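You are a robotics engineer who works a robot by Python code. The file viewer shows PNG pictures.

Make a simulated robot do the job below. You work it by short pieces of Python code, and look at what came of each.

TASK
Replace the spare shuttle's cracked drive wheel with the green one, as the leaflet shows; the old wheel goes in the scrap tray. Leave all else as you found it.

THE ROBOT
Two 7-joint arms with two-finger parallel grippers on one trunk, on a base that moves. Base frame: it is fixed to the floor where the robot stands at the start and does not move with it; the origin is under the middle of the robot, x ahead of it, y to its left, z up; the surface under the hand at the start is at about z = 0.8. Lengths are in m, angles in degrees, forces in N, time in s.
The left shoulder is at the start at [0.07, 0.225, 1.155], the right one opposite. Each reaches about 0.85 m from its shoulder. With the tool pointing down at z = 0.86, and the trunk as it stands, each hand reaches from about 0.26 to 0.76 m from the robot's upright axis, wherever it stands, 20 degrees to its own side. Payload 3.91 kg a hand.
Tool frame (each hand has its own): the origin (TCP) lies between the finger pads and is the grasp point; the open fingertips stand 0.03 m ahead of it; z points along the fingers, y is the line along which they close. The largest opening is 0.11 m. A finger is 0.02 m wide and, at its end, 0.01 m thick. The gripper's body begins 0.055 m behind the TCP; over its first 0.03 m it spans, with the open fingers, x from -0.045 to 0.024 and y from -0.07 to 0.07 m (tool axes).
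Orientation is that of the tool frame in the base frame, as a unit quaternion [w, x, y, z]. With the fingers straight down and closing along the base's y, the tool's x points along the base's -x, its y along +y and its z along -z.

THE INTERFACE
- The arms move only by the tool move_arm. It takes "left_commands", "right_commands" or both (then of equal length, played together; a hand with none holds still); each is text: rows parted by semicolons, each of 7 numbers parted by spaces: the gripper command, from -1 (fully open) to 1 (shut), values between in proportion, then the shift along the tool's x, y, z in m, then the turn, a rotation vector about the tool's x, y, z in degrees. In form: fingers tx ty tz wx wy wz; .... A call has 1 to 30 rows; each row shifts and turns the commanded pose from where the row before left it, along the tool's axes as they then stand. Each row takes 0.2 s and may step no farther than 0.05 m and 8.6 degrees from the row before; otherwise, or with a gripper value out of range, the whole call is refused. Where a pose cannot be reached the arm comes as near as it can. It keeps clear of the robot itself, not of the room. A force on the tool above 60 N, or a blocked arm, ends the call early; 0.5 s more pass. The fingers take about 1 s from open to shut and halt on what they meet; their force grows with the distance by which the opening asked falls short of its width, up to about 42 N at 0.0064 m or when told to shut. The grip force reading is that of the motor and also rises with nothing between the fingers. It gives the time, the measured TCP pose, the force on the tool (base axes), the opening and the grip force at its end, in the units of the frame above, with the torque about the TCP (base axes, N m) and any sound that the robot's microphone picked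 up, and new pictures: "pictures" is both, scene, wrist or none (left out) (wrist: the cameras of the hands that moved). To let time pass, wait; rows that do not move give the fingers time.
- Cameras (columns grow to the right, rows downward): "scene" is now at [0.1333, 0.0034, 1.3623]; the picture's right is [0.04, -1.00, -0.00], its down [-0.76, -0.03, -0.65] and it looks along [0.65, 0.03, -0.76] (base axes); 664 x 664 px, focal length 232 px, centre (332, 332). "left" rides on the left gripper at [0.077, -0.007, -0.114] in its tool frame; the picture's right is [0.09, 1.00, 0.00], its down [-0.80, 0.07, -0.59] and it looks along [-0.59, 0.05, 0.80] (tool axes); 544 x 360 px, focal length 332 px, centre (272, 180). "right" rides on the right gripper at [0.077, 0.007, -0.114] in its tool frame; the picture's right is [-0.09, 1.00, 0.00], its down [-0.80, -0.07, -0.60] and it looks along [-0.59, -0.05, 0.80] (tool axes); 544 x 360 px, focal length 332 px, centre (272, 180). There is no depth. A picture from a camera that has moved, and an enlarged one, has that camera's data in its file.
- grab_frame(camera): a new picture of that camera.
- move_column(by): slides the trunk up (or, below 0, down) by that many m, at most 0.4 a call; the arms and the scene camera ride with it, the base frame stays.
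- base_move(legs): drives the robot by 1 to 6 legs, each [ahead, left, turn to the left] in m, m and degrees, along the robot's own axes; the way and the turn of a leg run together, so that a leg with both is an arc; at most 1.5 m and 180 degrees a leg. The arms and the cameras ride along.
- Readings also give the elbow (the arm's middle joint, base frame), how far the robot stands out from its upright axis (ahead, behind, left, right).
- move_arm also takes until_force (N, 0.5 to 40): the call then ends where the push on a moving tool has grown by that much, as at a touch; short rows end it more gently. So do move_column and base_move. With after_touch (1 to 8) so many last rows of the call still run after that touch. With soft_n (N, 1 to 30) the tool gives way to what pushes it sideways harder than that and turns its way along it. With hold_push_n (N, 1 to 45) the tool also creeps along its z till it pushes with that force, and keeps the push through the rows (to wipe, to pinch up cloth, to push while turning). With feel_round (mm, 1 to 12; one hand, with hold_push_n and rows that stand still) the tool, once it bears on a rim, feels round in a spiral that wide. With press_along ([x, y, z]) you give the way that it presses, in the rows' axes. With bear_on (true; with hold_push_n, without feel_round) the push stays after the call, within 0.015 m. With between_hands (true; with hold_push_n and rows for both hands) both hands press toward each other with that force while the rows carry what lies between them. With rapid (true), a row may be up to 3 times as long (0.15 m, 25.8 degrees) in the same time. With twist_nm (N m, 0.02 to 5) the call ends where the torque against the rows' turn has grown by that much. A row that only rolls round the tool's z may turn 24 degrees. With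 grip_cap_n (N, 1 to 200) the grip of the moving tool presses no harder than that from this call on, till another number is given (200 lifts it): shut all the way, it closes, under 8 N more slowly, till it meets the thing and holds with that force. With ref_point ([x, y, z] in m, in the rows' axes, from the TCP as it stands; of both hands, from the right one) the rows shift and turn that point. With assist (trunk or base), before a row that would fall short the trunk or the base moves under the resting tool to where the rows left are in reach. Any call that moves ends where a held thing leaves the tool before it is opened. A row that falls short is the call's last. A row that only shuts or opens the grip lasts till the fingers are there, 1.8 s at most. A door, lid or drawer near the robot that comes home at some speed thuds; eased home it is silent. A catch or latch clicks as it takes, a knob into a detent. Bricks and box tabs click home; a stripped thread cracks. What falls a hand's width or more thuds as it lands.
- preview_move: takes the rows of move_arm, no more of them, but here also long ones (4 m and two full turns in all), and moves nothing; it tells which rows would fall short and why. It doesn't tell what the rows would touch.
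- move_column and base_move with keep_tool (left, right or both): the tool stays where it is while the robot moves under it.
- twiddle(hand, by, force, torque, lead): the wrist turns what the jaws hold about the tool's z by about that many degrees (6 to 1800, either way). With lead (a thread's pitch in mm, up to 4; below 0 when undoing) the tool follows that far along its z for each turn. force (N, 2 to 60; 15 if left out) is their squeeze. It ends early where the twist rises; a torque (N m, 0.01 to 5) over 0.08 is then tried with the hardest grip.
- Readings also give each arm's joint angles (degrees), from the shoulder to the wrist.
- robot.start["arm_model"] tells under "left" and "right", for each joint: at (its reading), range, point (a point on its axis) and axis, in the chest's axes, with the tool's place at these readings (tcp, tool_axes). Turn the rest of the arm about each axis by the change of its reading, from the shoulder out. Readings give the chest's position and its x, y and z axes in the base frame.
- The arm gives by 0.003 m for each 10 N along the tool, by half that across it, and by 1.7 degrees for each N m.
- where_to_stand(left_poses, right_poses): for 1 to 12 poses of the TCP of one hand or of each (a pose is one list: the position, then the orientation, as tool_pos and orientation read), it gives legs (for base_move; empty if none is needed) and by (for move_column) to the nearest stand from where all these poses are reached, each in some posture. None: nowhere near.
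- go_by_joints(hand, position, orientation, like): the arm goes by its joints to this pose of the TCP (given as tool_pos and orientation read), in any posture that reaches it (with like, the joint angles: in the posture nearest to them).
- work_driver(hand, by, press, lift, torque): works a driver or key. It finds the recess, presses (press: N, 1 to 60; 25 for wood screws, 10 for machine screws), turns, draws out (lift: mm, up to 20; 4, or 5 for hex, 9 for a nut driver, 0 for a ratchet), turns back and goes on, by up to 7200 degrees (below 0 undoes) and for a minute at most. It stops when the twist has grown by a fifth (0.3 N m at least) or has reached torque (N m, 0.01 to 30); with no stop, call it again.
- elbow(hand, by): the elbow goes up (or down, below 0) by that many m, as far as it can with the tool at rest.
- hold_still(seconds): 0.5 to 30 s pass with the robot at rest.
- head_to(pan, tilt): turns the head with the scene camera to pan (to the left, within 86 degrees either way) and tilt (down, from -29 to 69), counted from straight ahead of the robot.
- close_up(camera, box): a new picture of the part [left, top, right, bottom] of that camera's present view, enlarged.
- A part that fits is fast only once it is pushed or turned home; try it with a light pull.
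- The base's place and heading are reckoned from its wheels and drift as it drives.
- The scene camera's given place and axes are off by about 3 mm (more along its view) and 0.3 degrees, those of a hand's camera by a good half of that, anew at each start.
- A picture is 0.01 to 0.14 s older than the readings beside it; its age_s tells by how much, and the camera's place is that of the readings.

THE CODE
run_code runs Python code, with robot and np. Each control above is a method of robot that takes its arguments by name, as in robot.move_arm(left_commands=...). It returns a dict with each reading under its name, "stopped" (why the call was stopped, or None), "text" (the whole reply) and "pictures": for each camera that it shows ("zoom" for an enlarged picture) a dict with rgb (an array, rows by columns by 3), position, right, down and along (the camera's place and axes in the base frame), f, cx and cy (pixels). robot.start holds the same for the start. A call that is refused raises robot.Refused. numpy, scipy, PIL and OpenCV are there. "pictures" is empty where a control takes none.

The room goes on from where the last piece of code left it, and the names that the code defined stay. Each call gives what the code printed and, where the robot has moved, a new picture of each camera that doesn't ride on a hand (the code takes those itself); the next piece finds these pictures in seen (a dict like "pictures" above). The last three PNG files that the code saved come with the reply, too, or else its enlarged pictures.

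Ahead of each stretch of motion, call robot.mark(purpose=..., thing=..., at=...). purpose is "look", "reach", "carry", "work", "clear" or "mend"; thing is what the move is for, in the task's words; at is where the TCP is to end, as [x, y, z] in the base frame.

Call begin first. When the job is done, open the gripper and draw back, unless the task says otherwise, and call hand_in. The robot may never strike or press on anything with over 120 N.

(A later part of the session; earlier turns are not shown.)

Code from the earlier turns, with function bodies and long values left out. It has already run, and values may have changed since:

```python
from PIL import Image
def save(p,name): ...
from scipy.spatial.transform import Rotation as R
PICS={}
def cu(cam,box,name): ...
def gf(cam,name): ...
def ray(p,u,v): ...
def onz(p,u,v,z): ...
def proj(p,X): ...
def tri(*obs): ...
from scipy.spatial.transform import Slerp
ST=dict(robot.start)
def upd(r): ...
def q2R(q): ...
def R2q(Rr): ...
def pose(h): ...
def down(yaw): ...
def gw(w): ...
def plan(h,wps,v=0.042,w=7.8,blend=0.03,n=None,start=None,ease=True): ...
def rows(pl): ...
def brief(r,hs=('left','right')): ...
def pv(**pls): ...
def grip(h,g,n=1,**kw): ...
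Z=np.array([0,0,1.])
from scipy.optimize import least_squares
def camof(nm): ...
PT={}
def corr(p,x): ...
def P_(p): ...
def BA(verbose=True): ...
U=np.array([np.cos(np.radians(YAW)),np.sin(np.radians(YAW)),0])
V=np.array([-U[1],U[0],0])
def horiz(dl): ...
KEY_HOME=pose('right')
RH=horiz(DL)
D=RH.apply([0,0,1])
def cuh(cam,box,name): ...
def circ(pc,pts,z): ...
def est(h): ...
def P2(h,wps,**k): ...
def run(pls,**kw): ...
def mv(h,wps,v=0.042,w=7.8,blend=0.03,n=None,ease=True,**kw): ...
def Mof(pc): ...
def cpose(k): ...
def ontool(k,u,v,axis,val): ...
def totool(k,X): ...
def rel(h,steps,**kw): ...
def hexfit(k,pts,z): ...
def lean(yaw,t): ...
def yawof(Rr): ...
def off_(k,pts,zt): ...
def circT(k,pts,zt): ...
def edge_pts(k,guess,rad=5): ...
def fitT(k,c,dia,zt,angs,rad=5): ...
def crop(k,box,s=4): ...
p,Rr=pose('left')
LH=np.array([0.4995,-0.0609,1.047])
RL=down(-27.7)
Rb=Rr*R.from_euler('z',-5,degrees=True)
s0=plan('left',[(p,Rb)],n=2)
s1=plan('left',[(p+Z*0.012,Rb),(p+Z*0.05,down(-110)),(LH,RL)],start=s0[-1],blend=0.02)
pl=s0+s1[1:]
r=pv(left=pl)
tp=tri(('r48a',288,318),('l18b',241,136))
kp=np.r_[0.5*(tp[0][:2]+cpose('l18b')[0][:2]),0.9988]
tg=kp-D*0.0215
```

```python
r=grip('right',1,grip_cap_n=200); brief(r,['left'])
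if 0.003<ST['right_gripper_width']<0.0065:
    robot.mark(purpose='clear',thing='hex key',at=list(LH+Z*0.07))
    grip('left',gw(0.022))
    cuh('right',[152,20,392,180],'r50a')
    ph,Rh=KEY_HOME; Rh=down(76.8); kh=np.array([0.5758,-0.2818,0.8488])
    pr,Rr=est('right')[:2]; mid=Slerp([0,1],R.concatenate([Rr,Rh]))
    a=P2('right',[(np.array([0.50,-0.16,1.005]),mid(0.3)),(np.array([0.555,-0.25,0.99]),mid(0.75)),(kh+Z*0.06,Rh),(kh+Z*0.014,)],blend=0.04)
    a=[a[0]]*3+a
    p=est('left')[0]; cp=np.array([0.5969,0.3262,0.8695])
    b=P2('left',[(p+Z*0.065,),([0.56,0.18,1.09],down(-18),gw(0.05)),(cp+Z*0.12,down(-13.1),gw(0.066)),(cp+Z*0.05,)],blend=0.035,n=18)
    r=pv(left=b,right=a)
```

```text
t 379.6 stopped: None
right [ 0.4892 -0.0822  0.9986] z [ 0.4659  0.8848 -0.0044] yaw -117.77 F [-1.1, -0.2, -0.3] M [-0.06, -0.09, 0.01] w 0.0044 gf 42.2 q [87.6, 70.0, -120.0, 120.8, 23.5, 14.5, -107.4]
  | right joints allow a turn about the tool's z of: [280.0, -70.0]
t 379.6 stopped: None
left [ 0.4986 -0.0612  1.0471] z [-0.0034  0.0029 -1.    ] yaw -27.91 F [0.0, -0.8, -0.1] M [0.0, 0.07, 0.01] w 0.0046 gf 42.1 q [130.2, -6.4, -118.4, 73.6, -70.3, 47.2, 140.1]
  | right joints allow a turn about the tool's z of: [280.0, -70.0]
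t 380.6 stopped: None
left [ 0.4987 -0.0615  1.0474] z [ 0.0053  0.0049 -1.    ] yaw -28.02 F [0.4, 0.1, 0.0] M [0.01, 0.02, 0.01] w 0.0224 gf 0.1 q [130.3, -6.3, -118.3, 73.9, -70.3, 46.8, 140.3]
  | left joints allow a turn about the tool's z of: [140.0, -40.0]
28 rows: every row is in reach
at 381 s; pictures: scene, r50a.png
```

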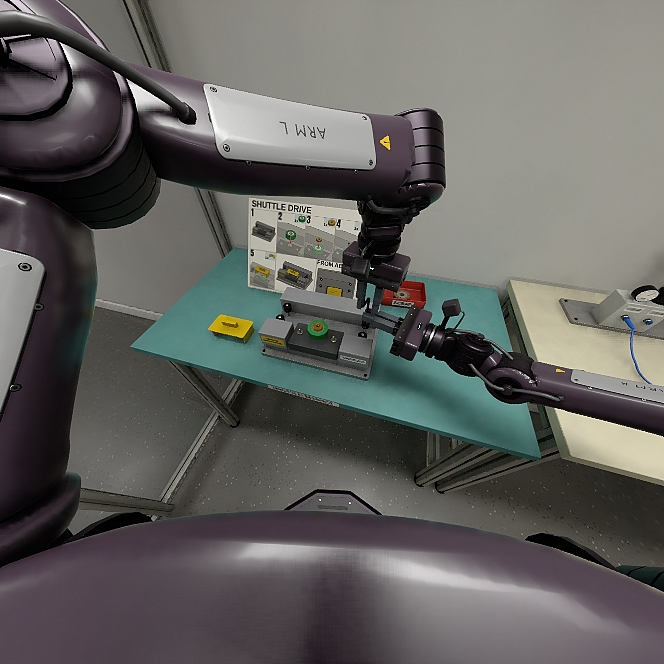

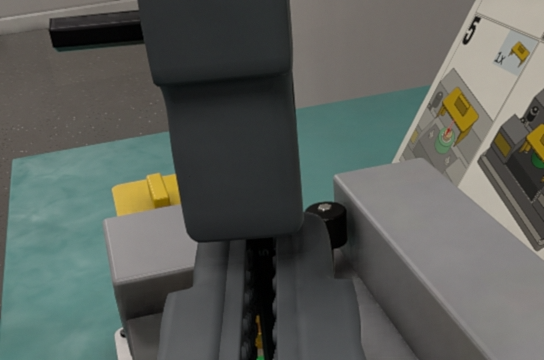

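```python
robot.mark(purpose='carry',thing='hex key',at=list(kh))
run({'left':b,'right':a})
cuh('right',[152,20,392,180],'r51a')
cuh('left',[172,50,372,182],'l19a')
cuh('scene',[400,305,460,365],'s42z')
```

```text
t 387.4 stopped: None
left [0.5959 0.3255 0.9183] z [-0.0042 -0.0015 -1.    ] yaw -13.10 F [0.7, 0.5, -0.4] M [-0.01, -0.02, -0.02] w 0.0659 gf 0.0 q [114.5, 34.3, -132.5, 68.2, -70.9, 28.9, 108.2]
right [ 0.5752 -0.2832  0.8626] z [ 0.0035  0.0053 -1.    ] yaw 76.93 F [0.6, -0.6, -0.1] M [0.01, 0.03, -0.01] w 0.0044 gf 42.2 q [105.6, 37.2, -122.5, 75.2, -70.3, 17.6, 50.9]
  | left joints allow a turn about the tool's z of: [280.0, -70.0]
  | right joints allow a turn about the tool's z of: [130.0, -230.0]
  err mm left [-1.  -0.7 -1.2]
  err mm right [-0.6 -1.4 -0.2]
at 387 s; pictures: scene, r51a.png, l19a.png, s42z.png
```

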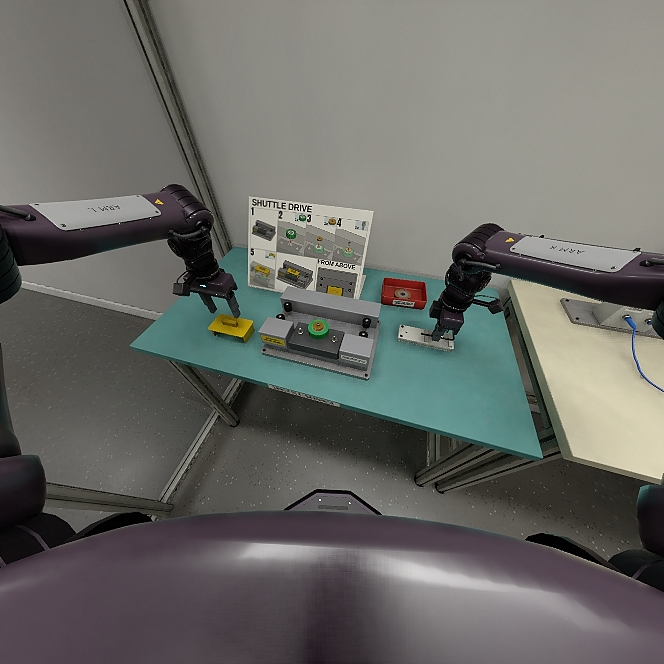

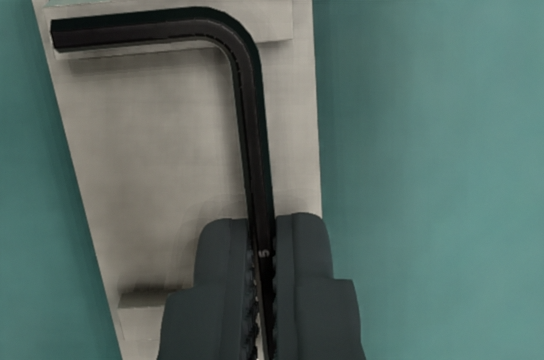

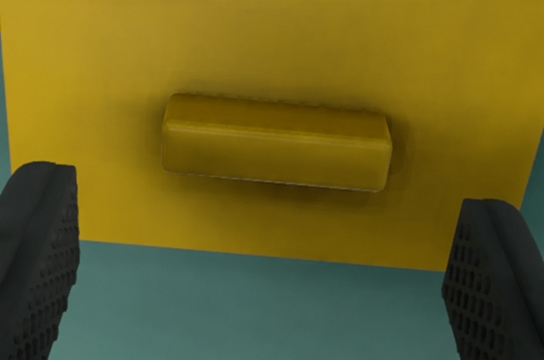

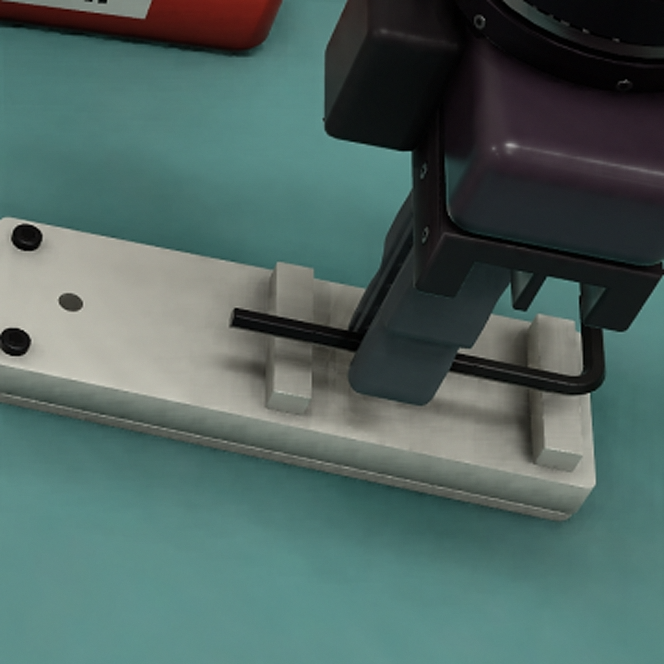

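```python
r=rel('right',[(-0.0008,-0.0003,0.004),(-0.0007,0,0.004),(0,0,0.003),(0,0,0.003),(0,0,0.003)],until_force=3)
cuh('right',[152,20,392,180],'r52a')
cuh('scene',[400,305,460,365],'s43z')
```

```text
t 388.9 stopped: stopped in row 5 (right hand): the force on the tool changed by as much as was asked; the commanded pose now lies on the row's line, as far along as the tool got
right [ 0.5768 -0.2816  0.8505] z [ 0.0031  0.0025 -1.    ] yaw 76.93 F [-0.4, 0.4, 0.4] M [-0.01, 0.01, 0.0] w 0.0044 gf 42.6 q [104.0, 36.6, -122.4, 74.4, -69.2, 17.0, 51.1]
  | right joints allow a turn about the tool's z of: [130.0, -230.0]
  | stopped in row 5 (right hand): the force on the tool changed by as much as was asked; the commanded pose now lies on the row's line, as far along as the tool got
at 389 s; pictures: scene, r52a.png, s43z.png
```

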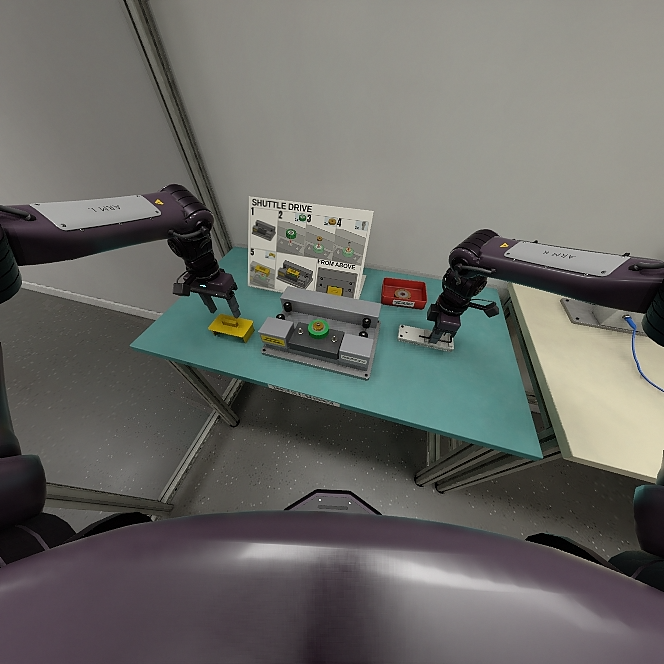

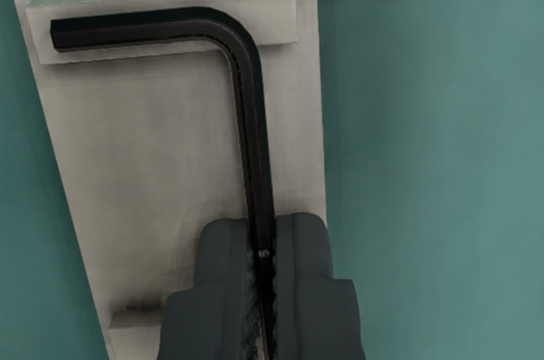

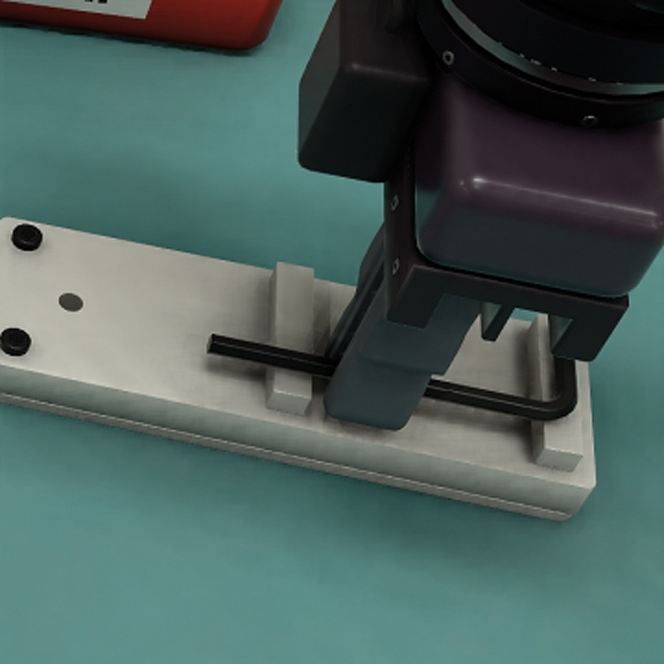

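```python
robot.mark(purpose='clear',thing='hex key',at=[0.50,-0.27,1.0])
grip('right',gw(0.022))
p=est('right')[0]
mv('right',[(p+Z*0.05,),([0.50,-0.27,1.0],None,gw(0.06))])
PICS['l3z']['cam']='left'
c_old=[(131,153),(412,173),(404,229),(127,209)]; c_new=[(163,124),(391,144),(384,191),(162,171)]
to=np.mean([totool('l3z',onz('l3z',*q,0.935)) for q in c_old],0); tn=np.mean([totool('l19a',onz('l19a',*q,0.8555)) for q in c_new],0)
print(to,tn,cpose('l3z')[0],cpose('l19a')[0])
for k,c,z in(('l3z',c_old,0.935),('l19a',c_new,0.8555)):
    X=[totool(k,onz(k,*q,z)) for q in c]; e=(X[1]+X[2]-X[0]-X[3])/2; print(k,e,np.degrees(np.arctan2(e[0],e[1])))
d=tn-to
robot.mark(purpose='reach',thing='yellow cover',at=list(cp))
rel('left',[tuple(d*f) for f in (0.3,0.4,0.2,0.1)])
cuh('left',[172,80,372,212],'l20a')
```

```text
t 389.4 stopped: None
right [ 0.576  -0.2816  0.8498] z [ 0.0019  0.0041 -1.    ] yaw 76.93 F [0.3, 0.1, 0.4] M [-0.01, 0.01, 0.01] w 0.0226 gf 0.1 q [104.0, 36.7, -122.4, 74.6, -69.3, 17.0, 51.1]
  | right joints allow a turn about the tool's z of: [130.0, -230.0]
t 391.1 stopped: None
right [ 0.4993 -0.2687  1.0009] z [ 0.0059  0.0022 -1.    ] yaw 76.93 F [0.4, 0.2, -0.4] M [0.0, 0.0, 0.04] w 0.0602 gf 0.0 q [132.9, 43.7, -129.4, 98.8, -78.0, 27.8, 60.8]
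  | right joints allow a turn about the tool's z of: [110.0, -230.0]
  err mm right [-0.7  1.3  0.9]
[0.0008 0.0001 0.0136] [0.0002 0.0014 0.0608] [0.5364 0.0574 0.9486] [0.5965 0.3249 0.9163]
l3z [0.0003 0.0465 0.0001] 0.3530159666696454
l19a [-0.0002  0.0471 -0.0001] -0.2009324572778603
t 392.2 stopped: None
left [0.5964 0.3265 0.8705] z [-0.0044 -0.0035 -1.    ] yaw -13.10 F [-0.9, 0.5, 0.0] M [0.04, 0.02, -0.01] w 0.0659 gf 0.0 q [107.5, 35.0, -129.7, 66.3, -68.1, 24.7, 108.0]
  | left joints allow a turn about the tool's z of: [290.0, -70.0]
at 392 s; pictures: scene, l20a.png
```

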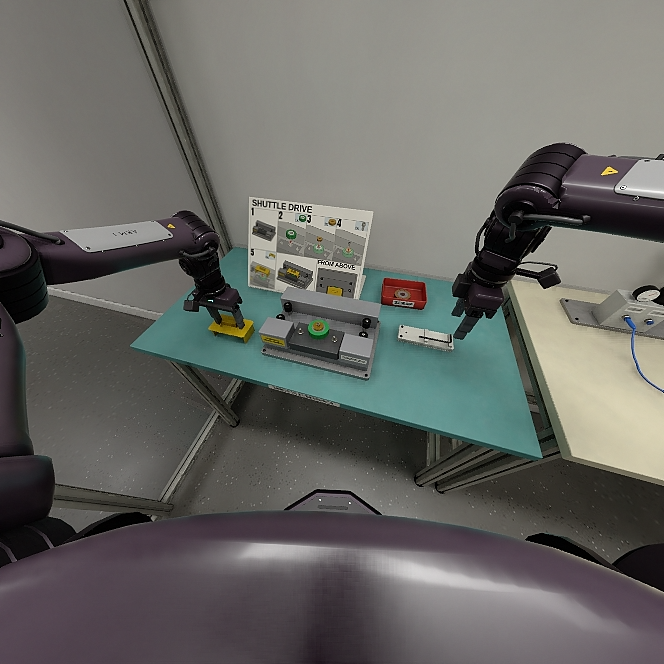

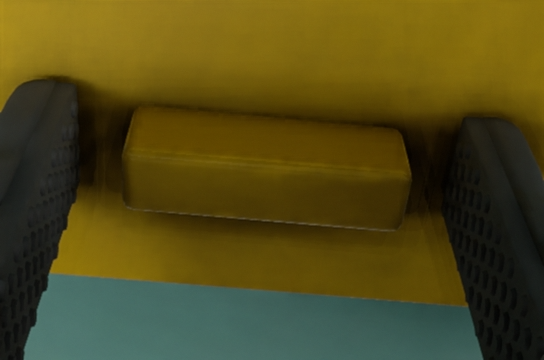

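```python
grip('left',1,grip_cap_n=30)
p=est('left')[0]; ch=np.array([0.5358,0.0578,0.9495]); Rc=down(-13.15)
robot.mark(purpose='carry',thing='yellow cover',at=list(ch))
pl=P2('left',[([p[0],p[1],1.015],),([ch[0],ch[1],1.025],Rc),([ch[0],ch[1],0.9715],)],blend=0.03,n=14)
run({'left':pl},tail=1,pic='l21')
cuh('scene',[280,290,350,360],'s44z')
A_=Image.fromarray(PICS['l4']['rgb']);B_=Image.fromarray(PICS['l21']['rgb'])
im=Image.new('RGB',(544,440)); im.paste(A_.crop((0,0,544,220)),(0,0)); im.paste(B_.crop((0,0,544,220)),(0,220)); im.resize((1088,880),Image.BICUBIC).save('cmp.png')
```

```text
t 394.2 stopped: None
left [0.5964 0.3256 0.8698] z [-0.0044 -0.0035 -1.    ] yaw -13.10 F [0.1, -0.9, 0.1] M [0.0, 0.02, -0.01] w 0.0471 gf 23.2 q [107.4, 35.0, -129.6, 66.3, -68.1, 24.7, 108.1]
  | left joints allow a turn about the tool's z of: [290.0, -70.0]
t 398.3 stopped: None
left [0.5357 0.0592 0.9709] z [ 0.0044  0.0035 -1.    ] yaw -13.08 F [0.2, 1.1, -0.3] M [-0.02, 0.0, 0.02] w 0.0471 gf 22.9 q [121.5, 11.7, -121.6, 83.5, -69.1, 32.7, 146.3]
  | left joints allow a turn about the tool's z of: [330.0, -30.0]
  err mm left [-0.1  1.4 -0.6]
at 398 s; pictures: scene, l21.png, s44z.png, cmp.png
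```

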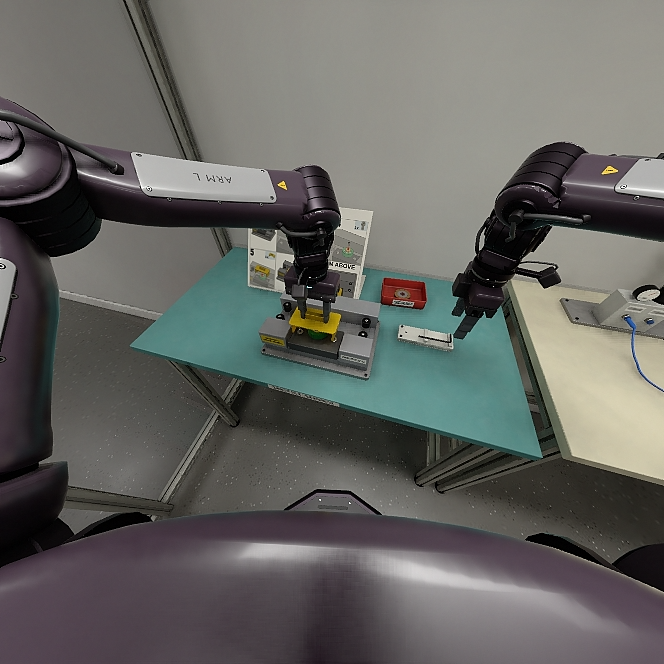

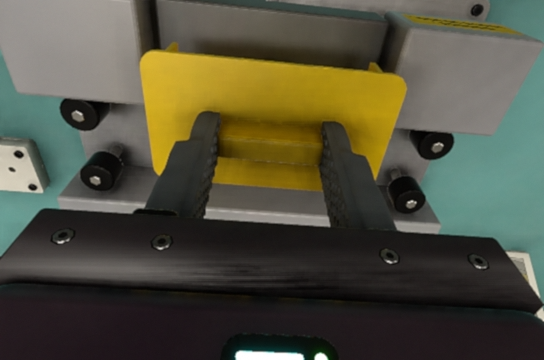

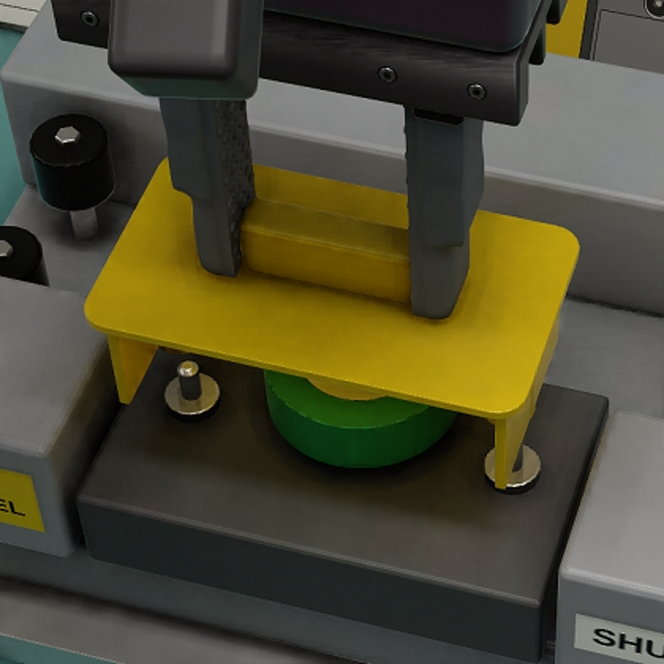

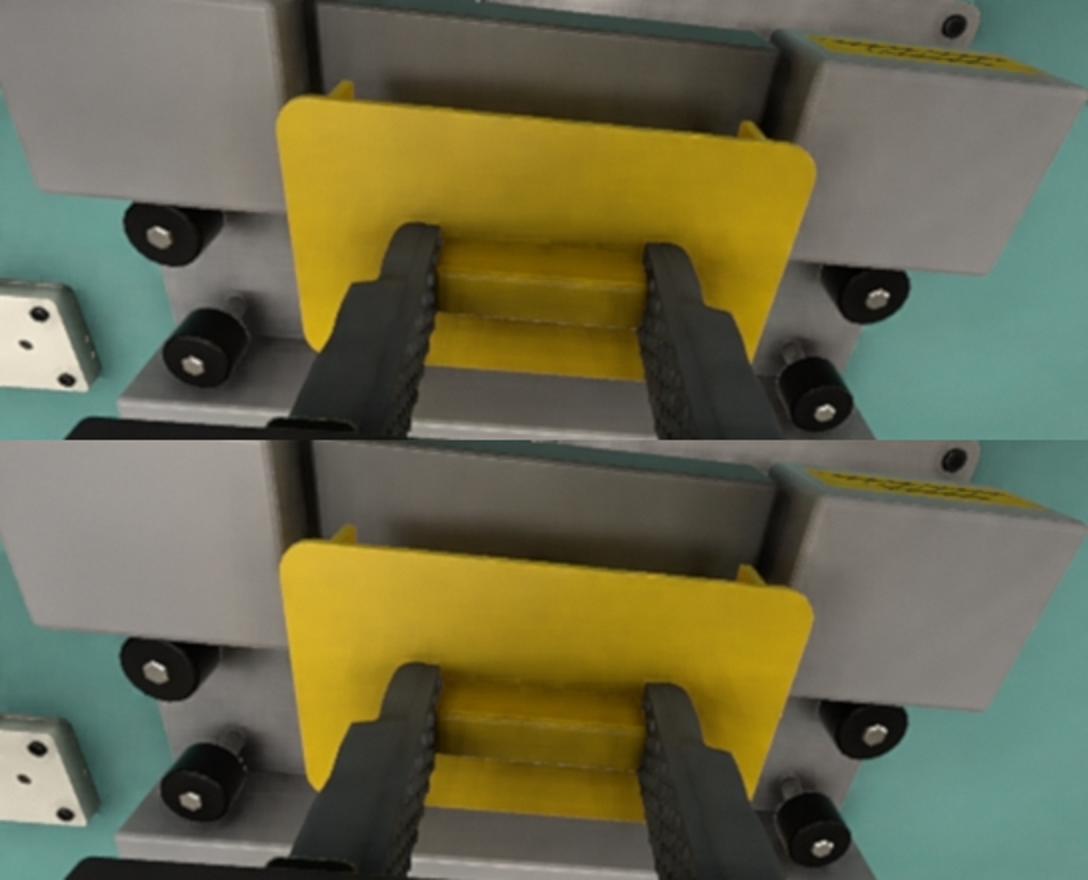

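```python
def sheet(items,s,name):
    ims=[crop(k,b,s) for k,b in items]; W=max(i.width for i in ims); H=max(i.height for i in ims); n=len(ims); c=2
    im=Image.new('RGB',(W*c,H*((n+1)//c)))
    for i,x in enumerate(ims): im.paste(x,((i%c)*W,(i//c)*H))
    im.save(name)
sheet([(k,b) for k in('l2','l4','l21') for b in((130,30,190,70),(355,50,415,90))],8,'cmp.png')
sheet([(k,b) for k,dy in(('s3z',50),('s4z',0),('s44z',0)) for b in((75,345+dy,235,425+dy),(440,425+dy,600,505+dy))],3,'cmp2.png')
cuh('left',[172,80,372,212],'l21a')
```

```text
at 398 s; pictures: cmp.png, cmp2.png, l21a.png
```

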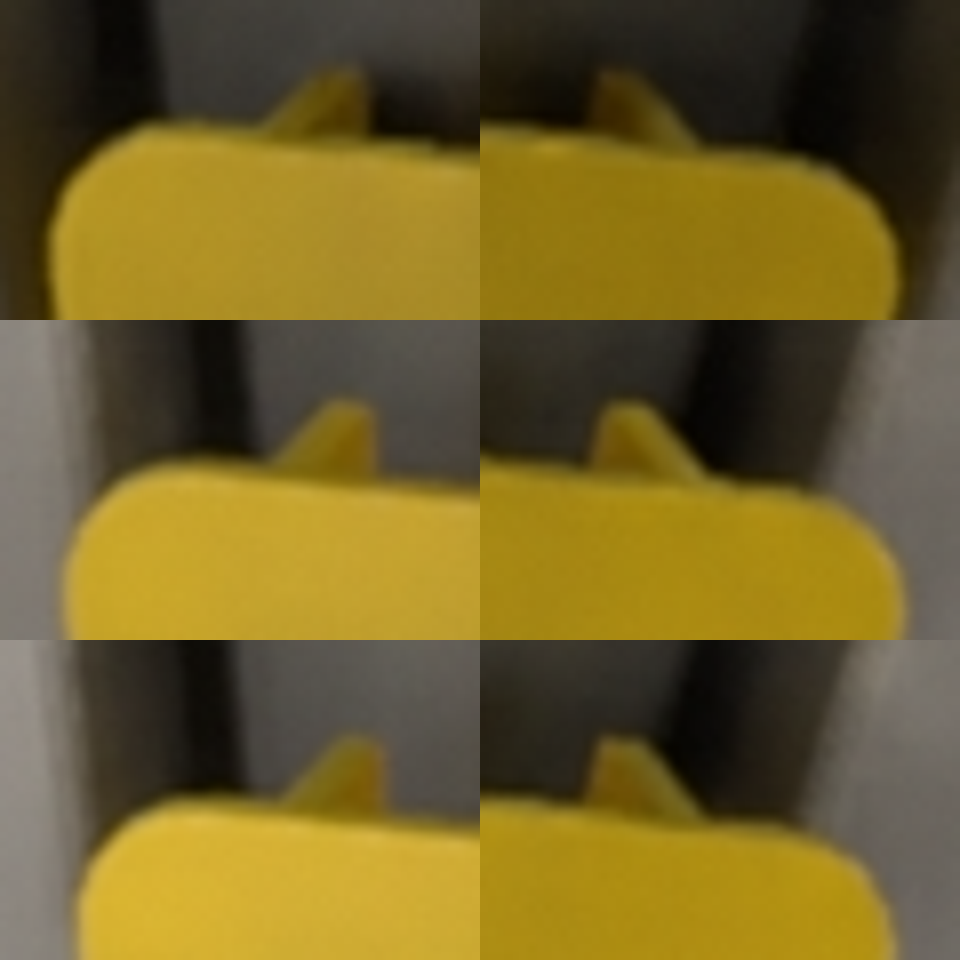

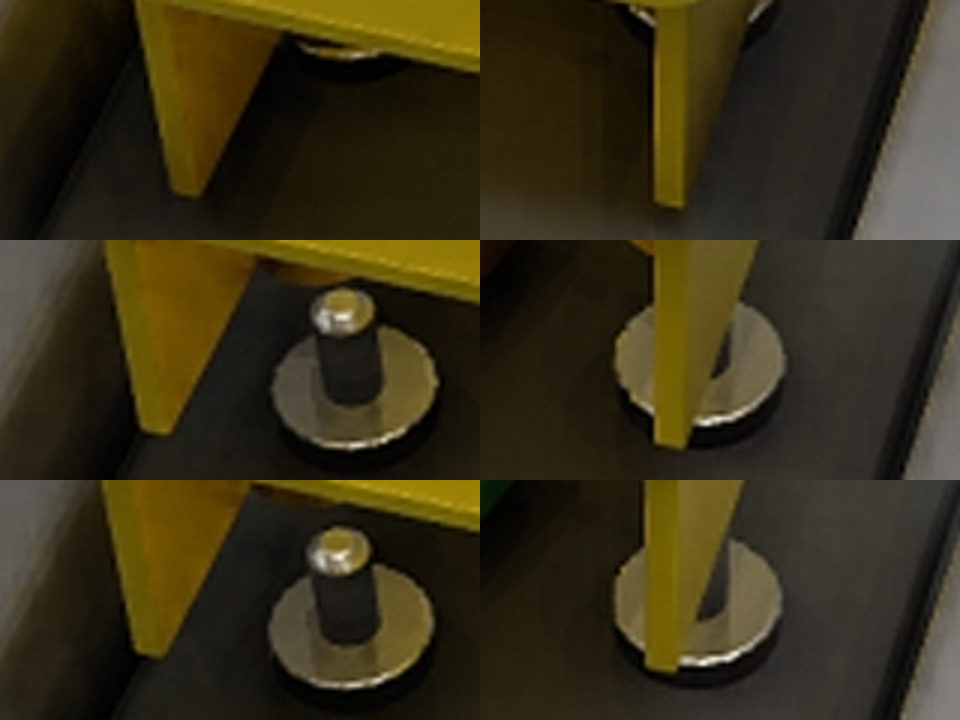

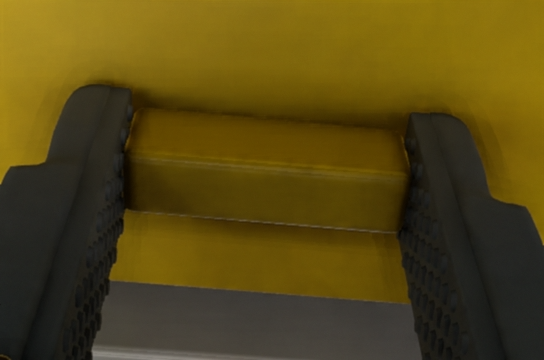

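```python
def nut(k,X):
    u,v=proj(k,X); g=PICS[k]['rgb'].astype(float).mean(2); rad=int(round(0.0062*PICS[k]['f']/np.linalg.norm(X-PICS[k]['position'])))
    for _ in range(4):
        yy,xx=np.mgrid[0:g.shape[0],0:g.shape[1]]; m=((xx+.5-u)**2+(yy+.5-v)**2<rad**2); w=np.clip((g-45)/30,0,1)*m
        u,v=((xx+.5)*w).sum()/w.sum(),((yy+.5)*w).sum()/w.sum()
    return np.array([u,v])
def reg(k,names):
    ob=[(PT[n],nut(k,PT[n])) for n in names]; base=P_(k)
    f=lambda x:np.r_[np.concatenate([(proj(corr(base,x),X)-q)/0.3 for X,q in ob]),x[:3]/0.001,x[3:]/np.radians(0.15)]
    s=least_squares(f,np.zeros(6),x_scale=0.001); print(k,np.round(s.x[:3]*1000,1),np.round(s.fun[:2*len(ob)]*0.3,1)); return corr(base,s.x)
F={'l2':[(173.1,38.5),(372.3,58.8)],'l4':[(174,40.3),(373.4,60.3)],'l21':[(175,42.3),(372.5,62.3)]}
res={}
for k,dz in (('l2',0),('l4',0.0228),('l21',0.0212)):
    pc=reg(k,['RN','RF','LN'])
    X=np.array([onz(pc,*q,0.875+dz) for q in F[k]]); res[k]=X; print(k,X,'cam z',pc['position'][2],'span',np.linalg.norm(X[0]-X[1]))
for k in('l4','l21'): dd=res[k]-res['l2']; print(k,'du',dd@U*1000,'dv',dd@V*1000)
SF={'s3z':[(503,544),(137,460.3)],'s4z':[(503.3,494),(126.7,409.7)],'s44z':[(501,488),(126,405)]}
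X0=np.array([onz(P_('s3z'),*q,0.875) for q in SF['s3z']])
for k,dz in(('s4z',0.0228),('s44z',0.0212)):
    dd=np.array([onz(P_('s3z'),*q,0.875+dz) for q in SF[k]])-X0; print(k,'du',dd@U*1000,'dv',dd@V*1000)
```

```text
l2 [ 0.6 -0.1  0.6] [ 0.2 -0.2 -0.1  0.2 -0.  -0. ]
l2 [[0.4946 0.0103 0.875 ]
 [0.5203 0.1174 0.875 ]] cam z 1.0648707499652055 span 0.11020698292369735
l4 [ 0.5 -0.  -0. ] [ 0.1 -0.2 -0.   0.2 -0.   0. ]
l4 [[0.4948 0.011  0.8978]
 [0.5204 0.1181 0.8978]] cam z 1.0869400311937671 span 0.11013508622888506
l21 [ 0.2 -0.4 -0.3] [ 0.1 -0.1 -0.1  0.1  0.  -0. ]
l21 [[0.4976 0.0114 0.8962]
 [0.5234 0.1188 0.8962]] cam z 1.086539481667222 span 0.11047870947309958
l4 du [-0.025  -0.1012] dv [0.7297 0.6581]
l21 du [2.6596 2.6784] dv [1.7347 2.0064]
s4z du [-0.2247 -0.3061] dv [-0.0783 -0.0854]
s44z du [2.791  2.4479] dv [1.3869 1.4343]
at 398 s; pictures: none, as the robot has not moved
```

```python
robot.mark(purpose='work',thing='yellow cover',at=list(ch))
r=rel('left',[(0.0008,-0.001,0.002,0,0.6,0),(0.0005,-0.0006,0.003,0,0.5,0)]+[(0,0,0.003)]*7,until_force=6)
gf('left','l22'); PICS['l22']['cam']='left'
cuh('scene',[280,290,350,360],'s45z')
```

```text
t 400.8 stopped: stopped in row 9 (left hand): the force on the tool changed by as much as was asked; the commanded pose now lies on the row's line, as far along as the tool got
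left [0.5334 0.0594 0.9507] z [-0.0099  0.0011 -0.9999] yaw -13.10 F [-2.0, -1.5, -1.2] M [-0.28, -0.1, 0.04] w 0.0471 gf 22.6 q [118.8, 11.6, -121.7, 83.3, -68.2, 31.2, 146.5]
  | left joints allow a turn about the tool's z of: [330.0, -30.0]
  | heard: snap
  | stopped in row 9 (left hand): the force on the tool changed by as much as was asked; the commanded pose now lies on the row's line, as far along as the tool got
at 401 s; pictures: scene, l22.png, s45z.png
```

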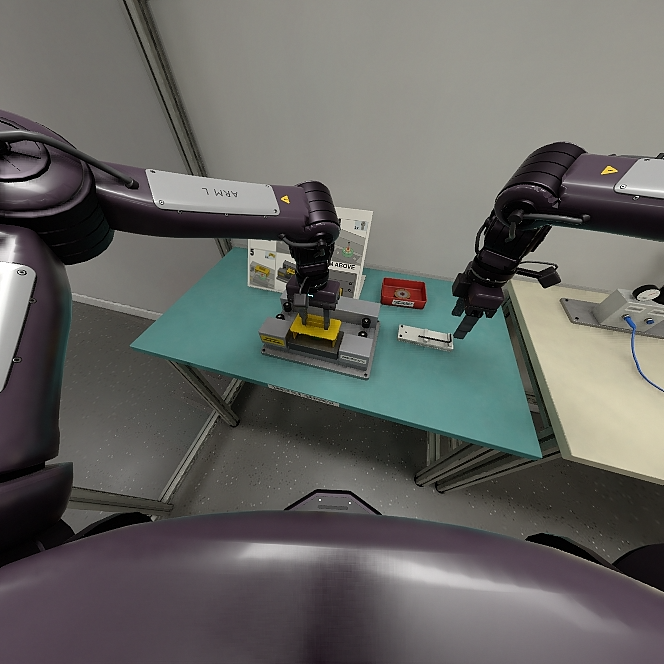

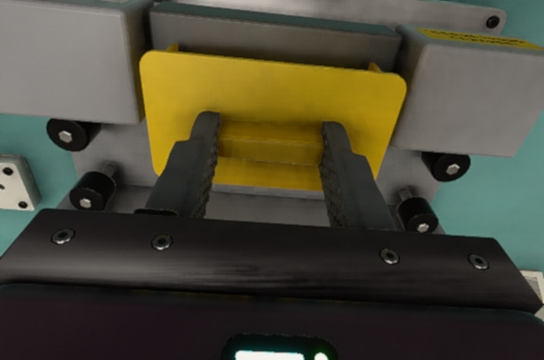

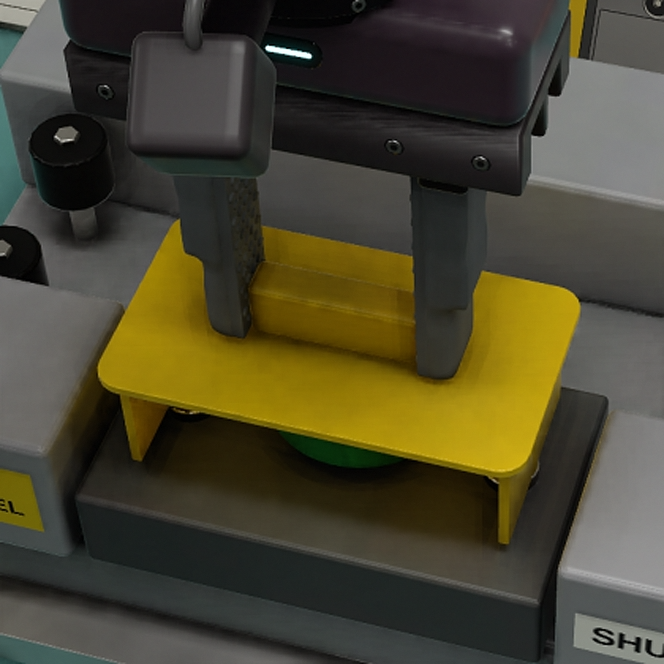

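```python
robot.mark(purpose='clear',thing='yellow cover',at=[0.52,0.24,1.07])
grip('left',gw(0.066))
p=est('left')[0]
mv('left',[(p+Z*0.07,),([0.52,0.24,1.07],down(-5),-1)],blend=0.03)
cuh('scene',[280,300,350,365],'s46z')
cuh('scene',[195,185,515,415],'s47z')
cuh('scene',[375,265,465,365],'s48z')
```

```text
t 401.7 stopped: None
left [0.5354 0.0601 0.9505] z [-0.0099  0.0011 -0.9999] yaw -13.10 F [0.6, 0.6, 0.6] M [0.03, -0.02, 0.0] w 0.0661 gf 0.0 q [118.9, 11.6, -121.7, 83.3, -68.4, 31.2, 146.4]
  | left joints allow a turn about the tool's z of: [330.0, -30.0]
t 404.4 stopped: None
left [0.5185 0.2381 1.0703] z [-0.0078  0.0043 -1.    ] yaw -4.93 F [-0.3, 0.8, 0.8] M [-0.03, -0.03, -0.01] w 0.11 gf 0.1 q [141.4, 30.5, -135.2, 90.2, -77.6, 42.2, 131.5]
  | left joints allow a turn about the tool's z of: [310.0, -40.0]
  err mm left [-1.5 -1.9  0.3]
at 404 s; pictures: scene, s46z.png, s47z.png, s48z.png
```

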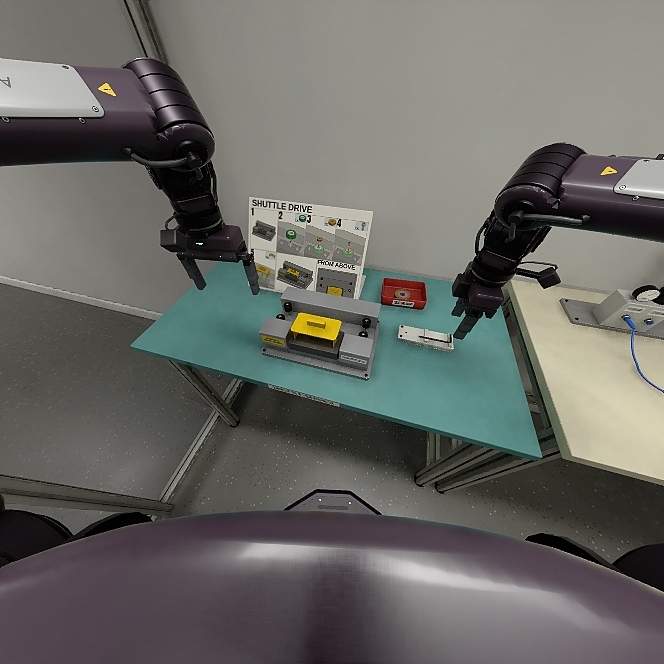

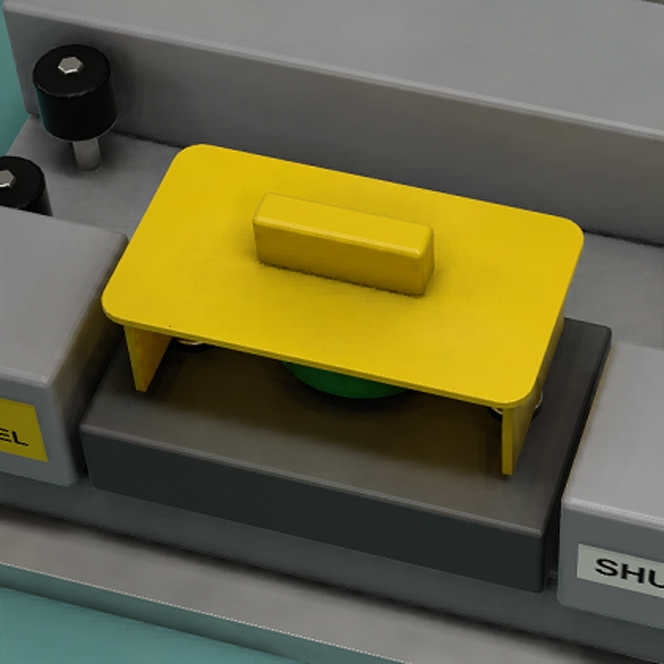

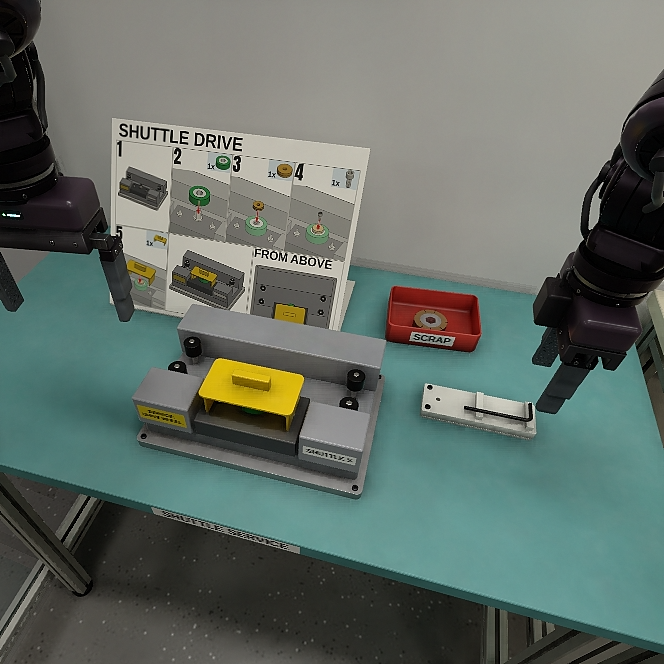

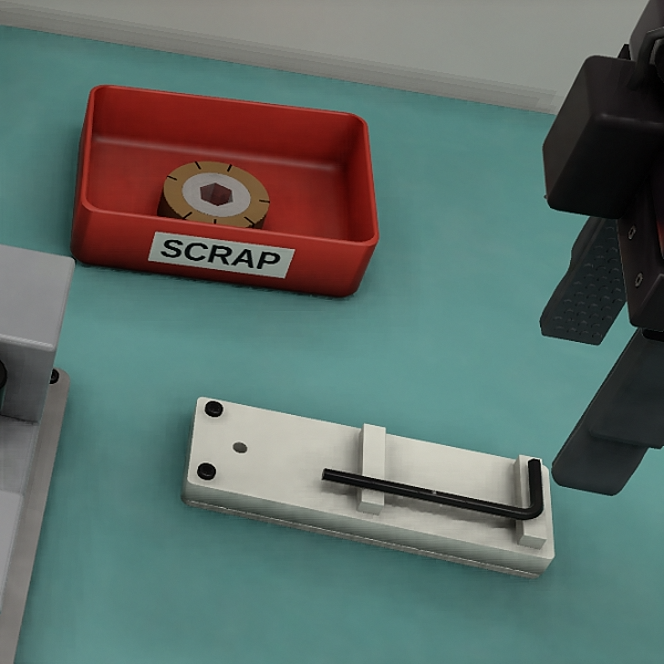

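Request:
hand_in()

```text
Handed in.
```

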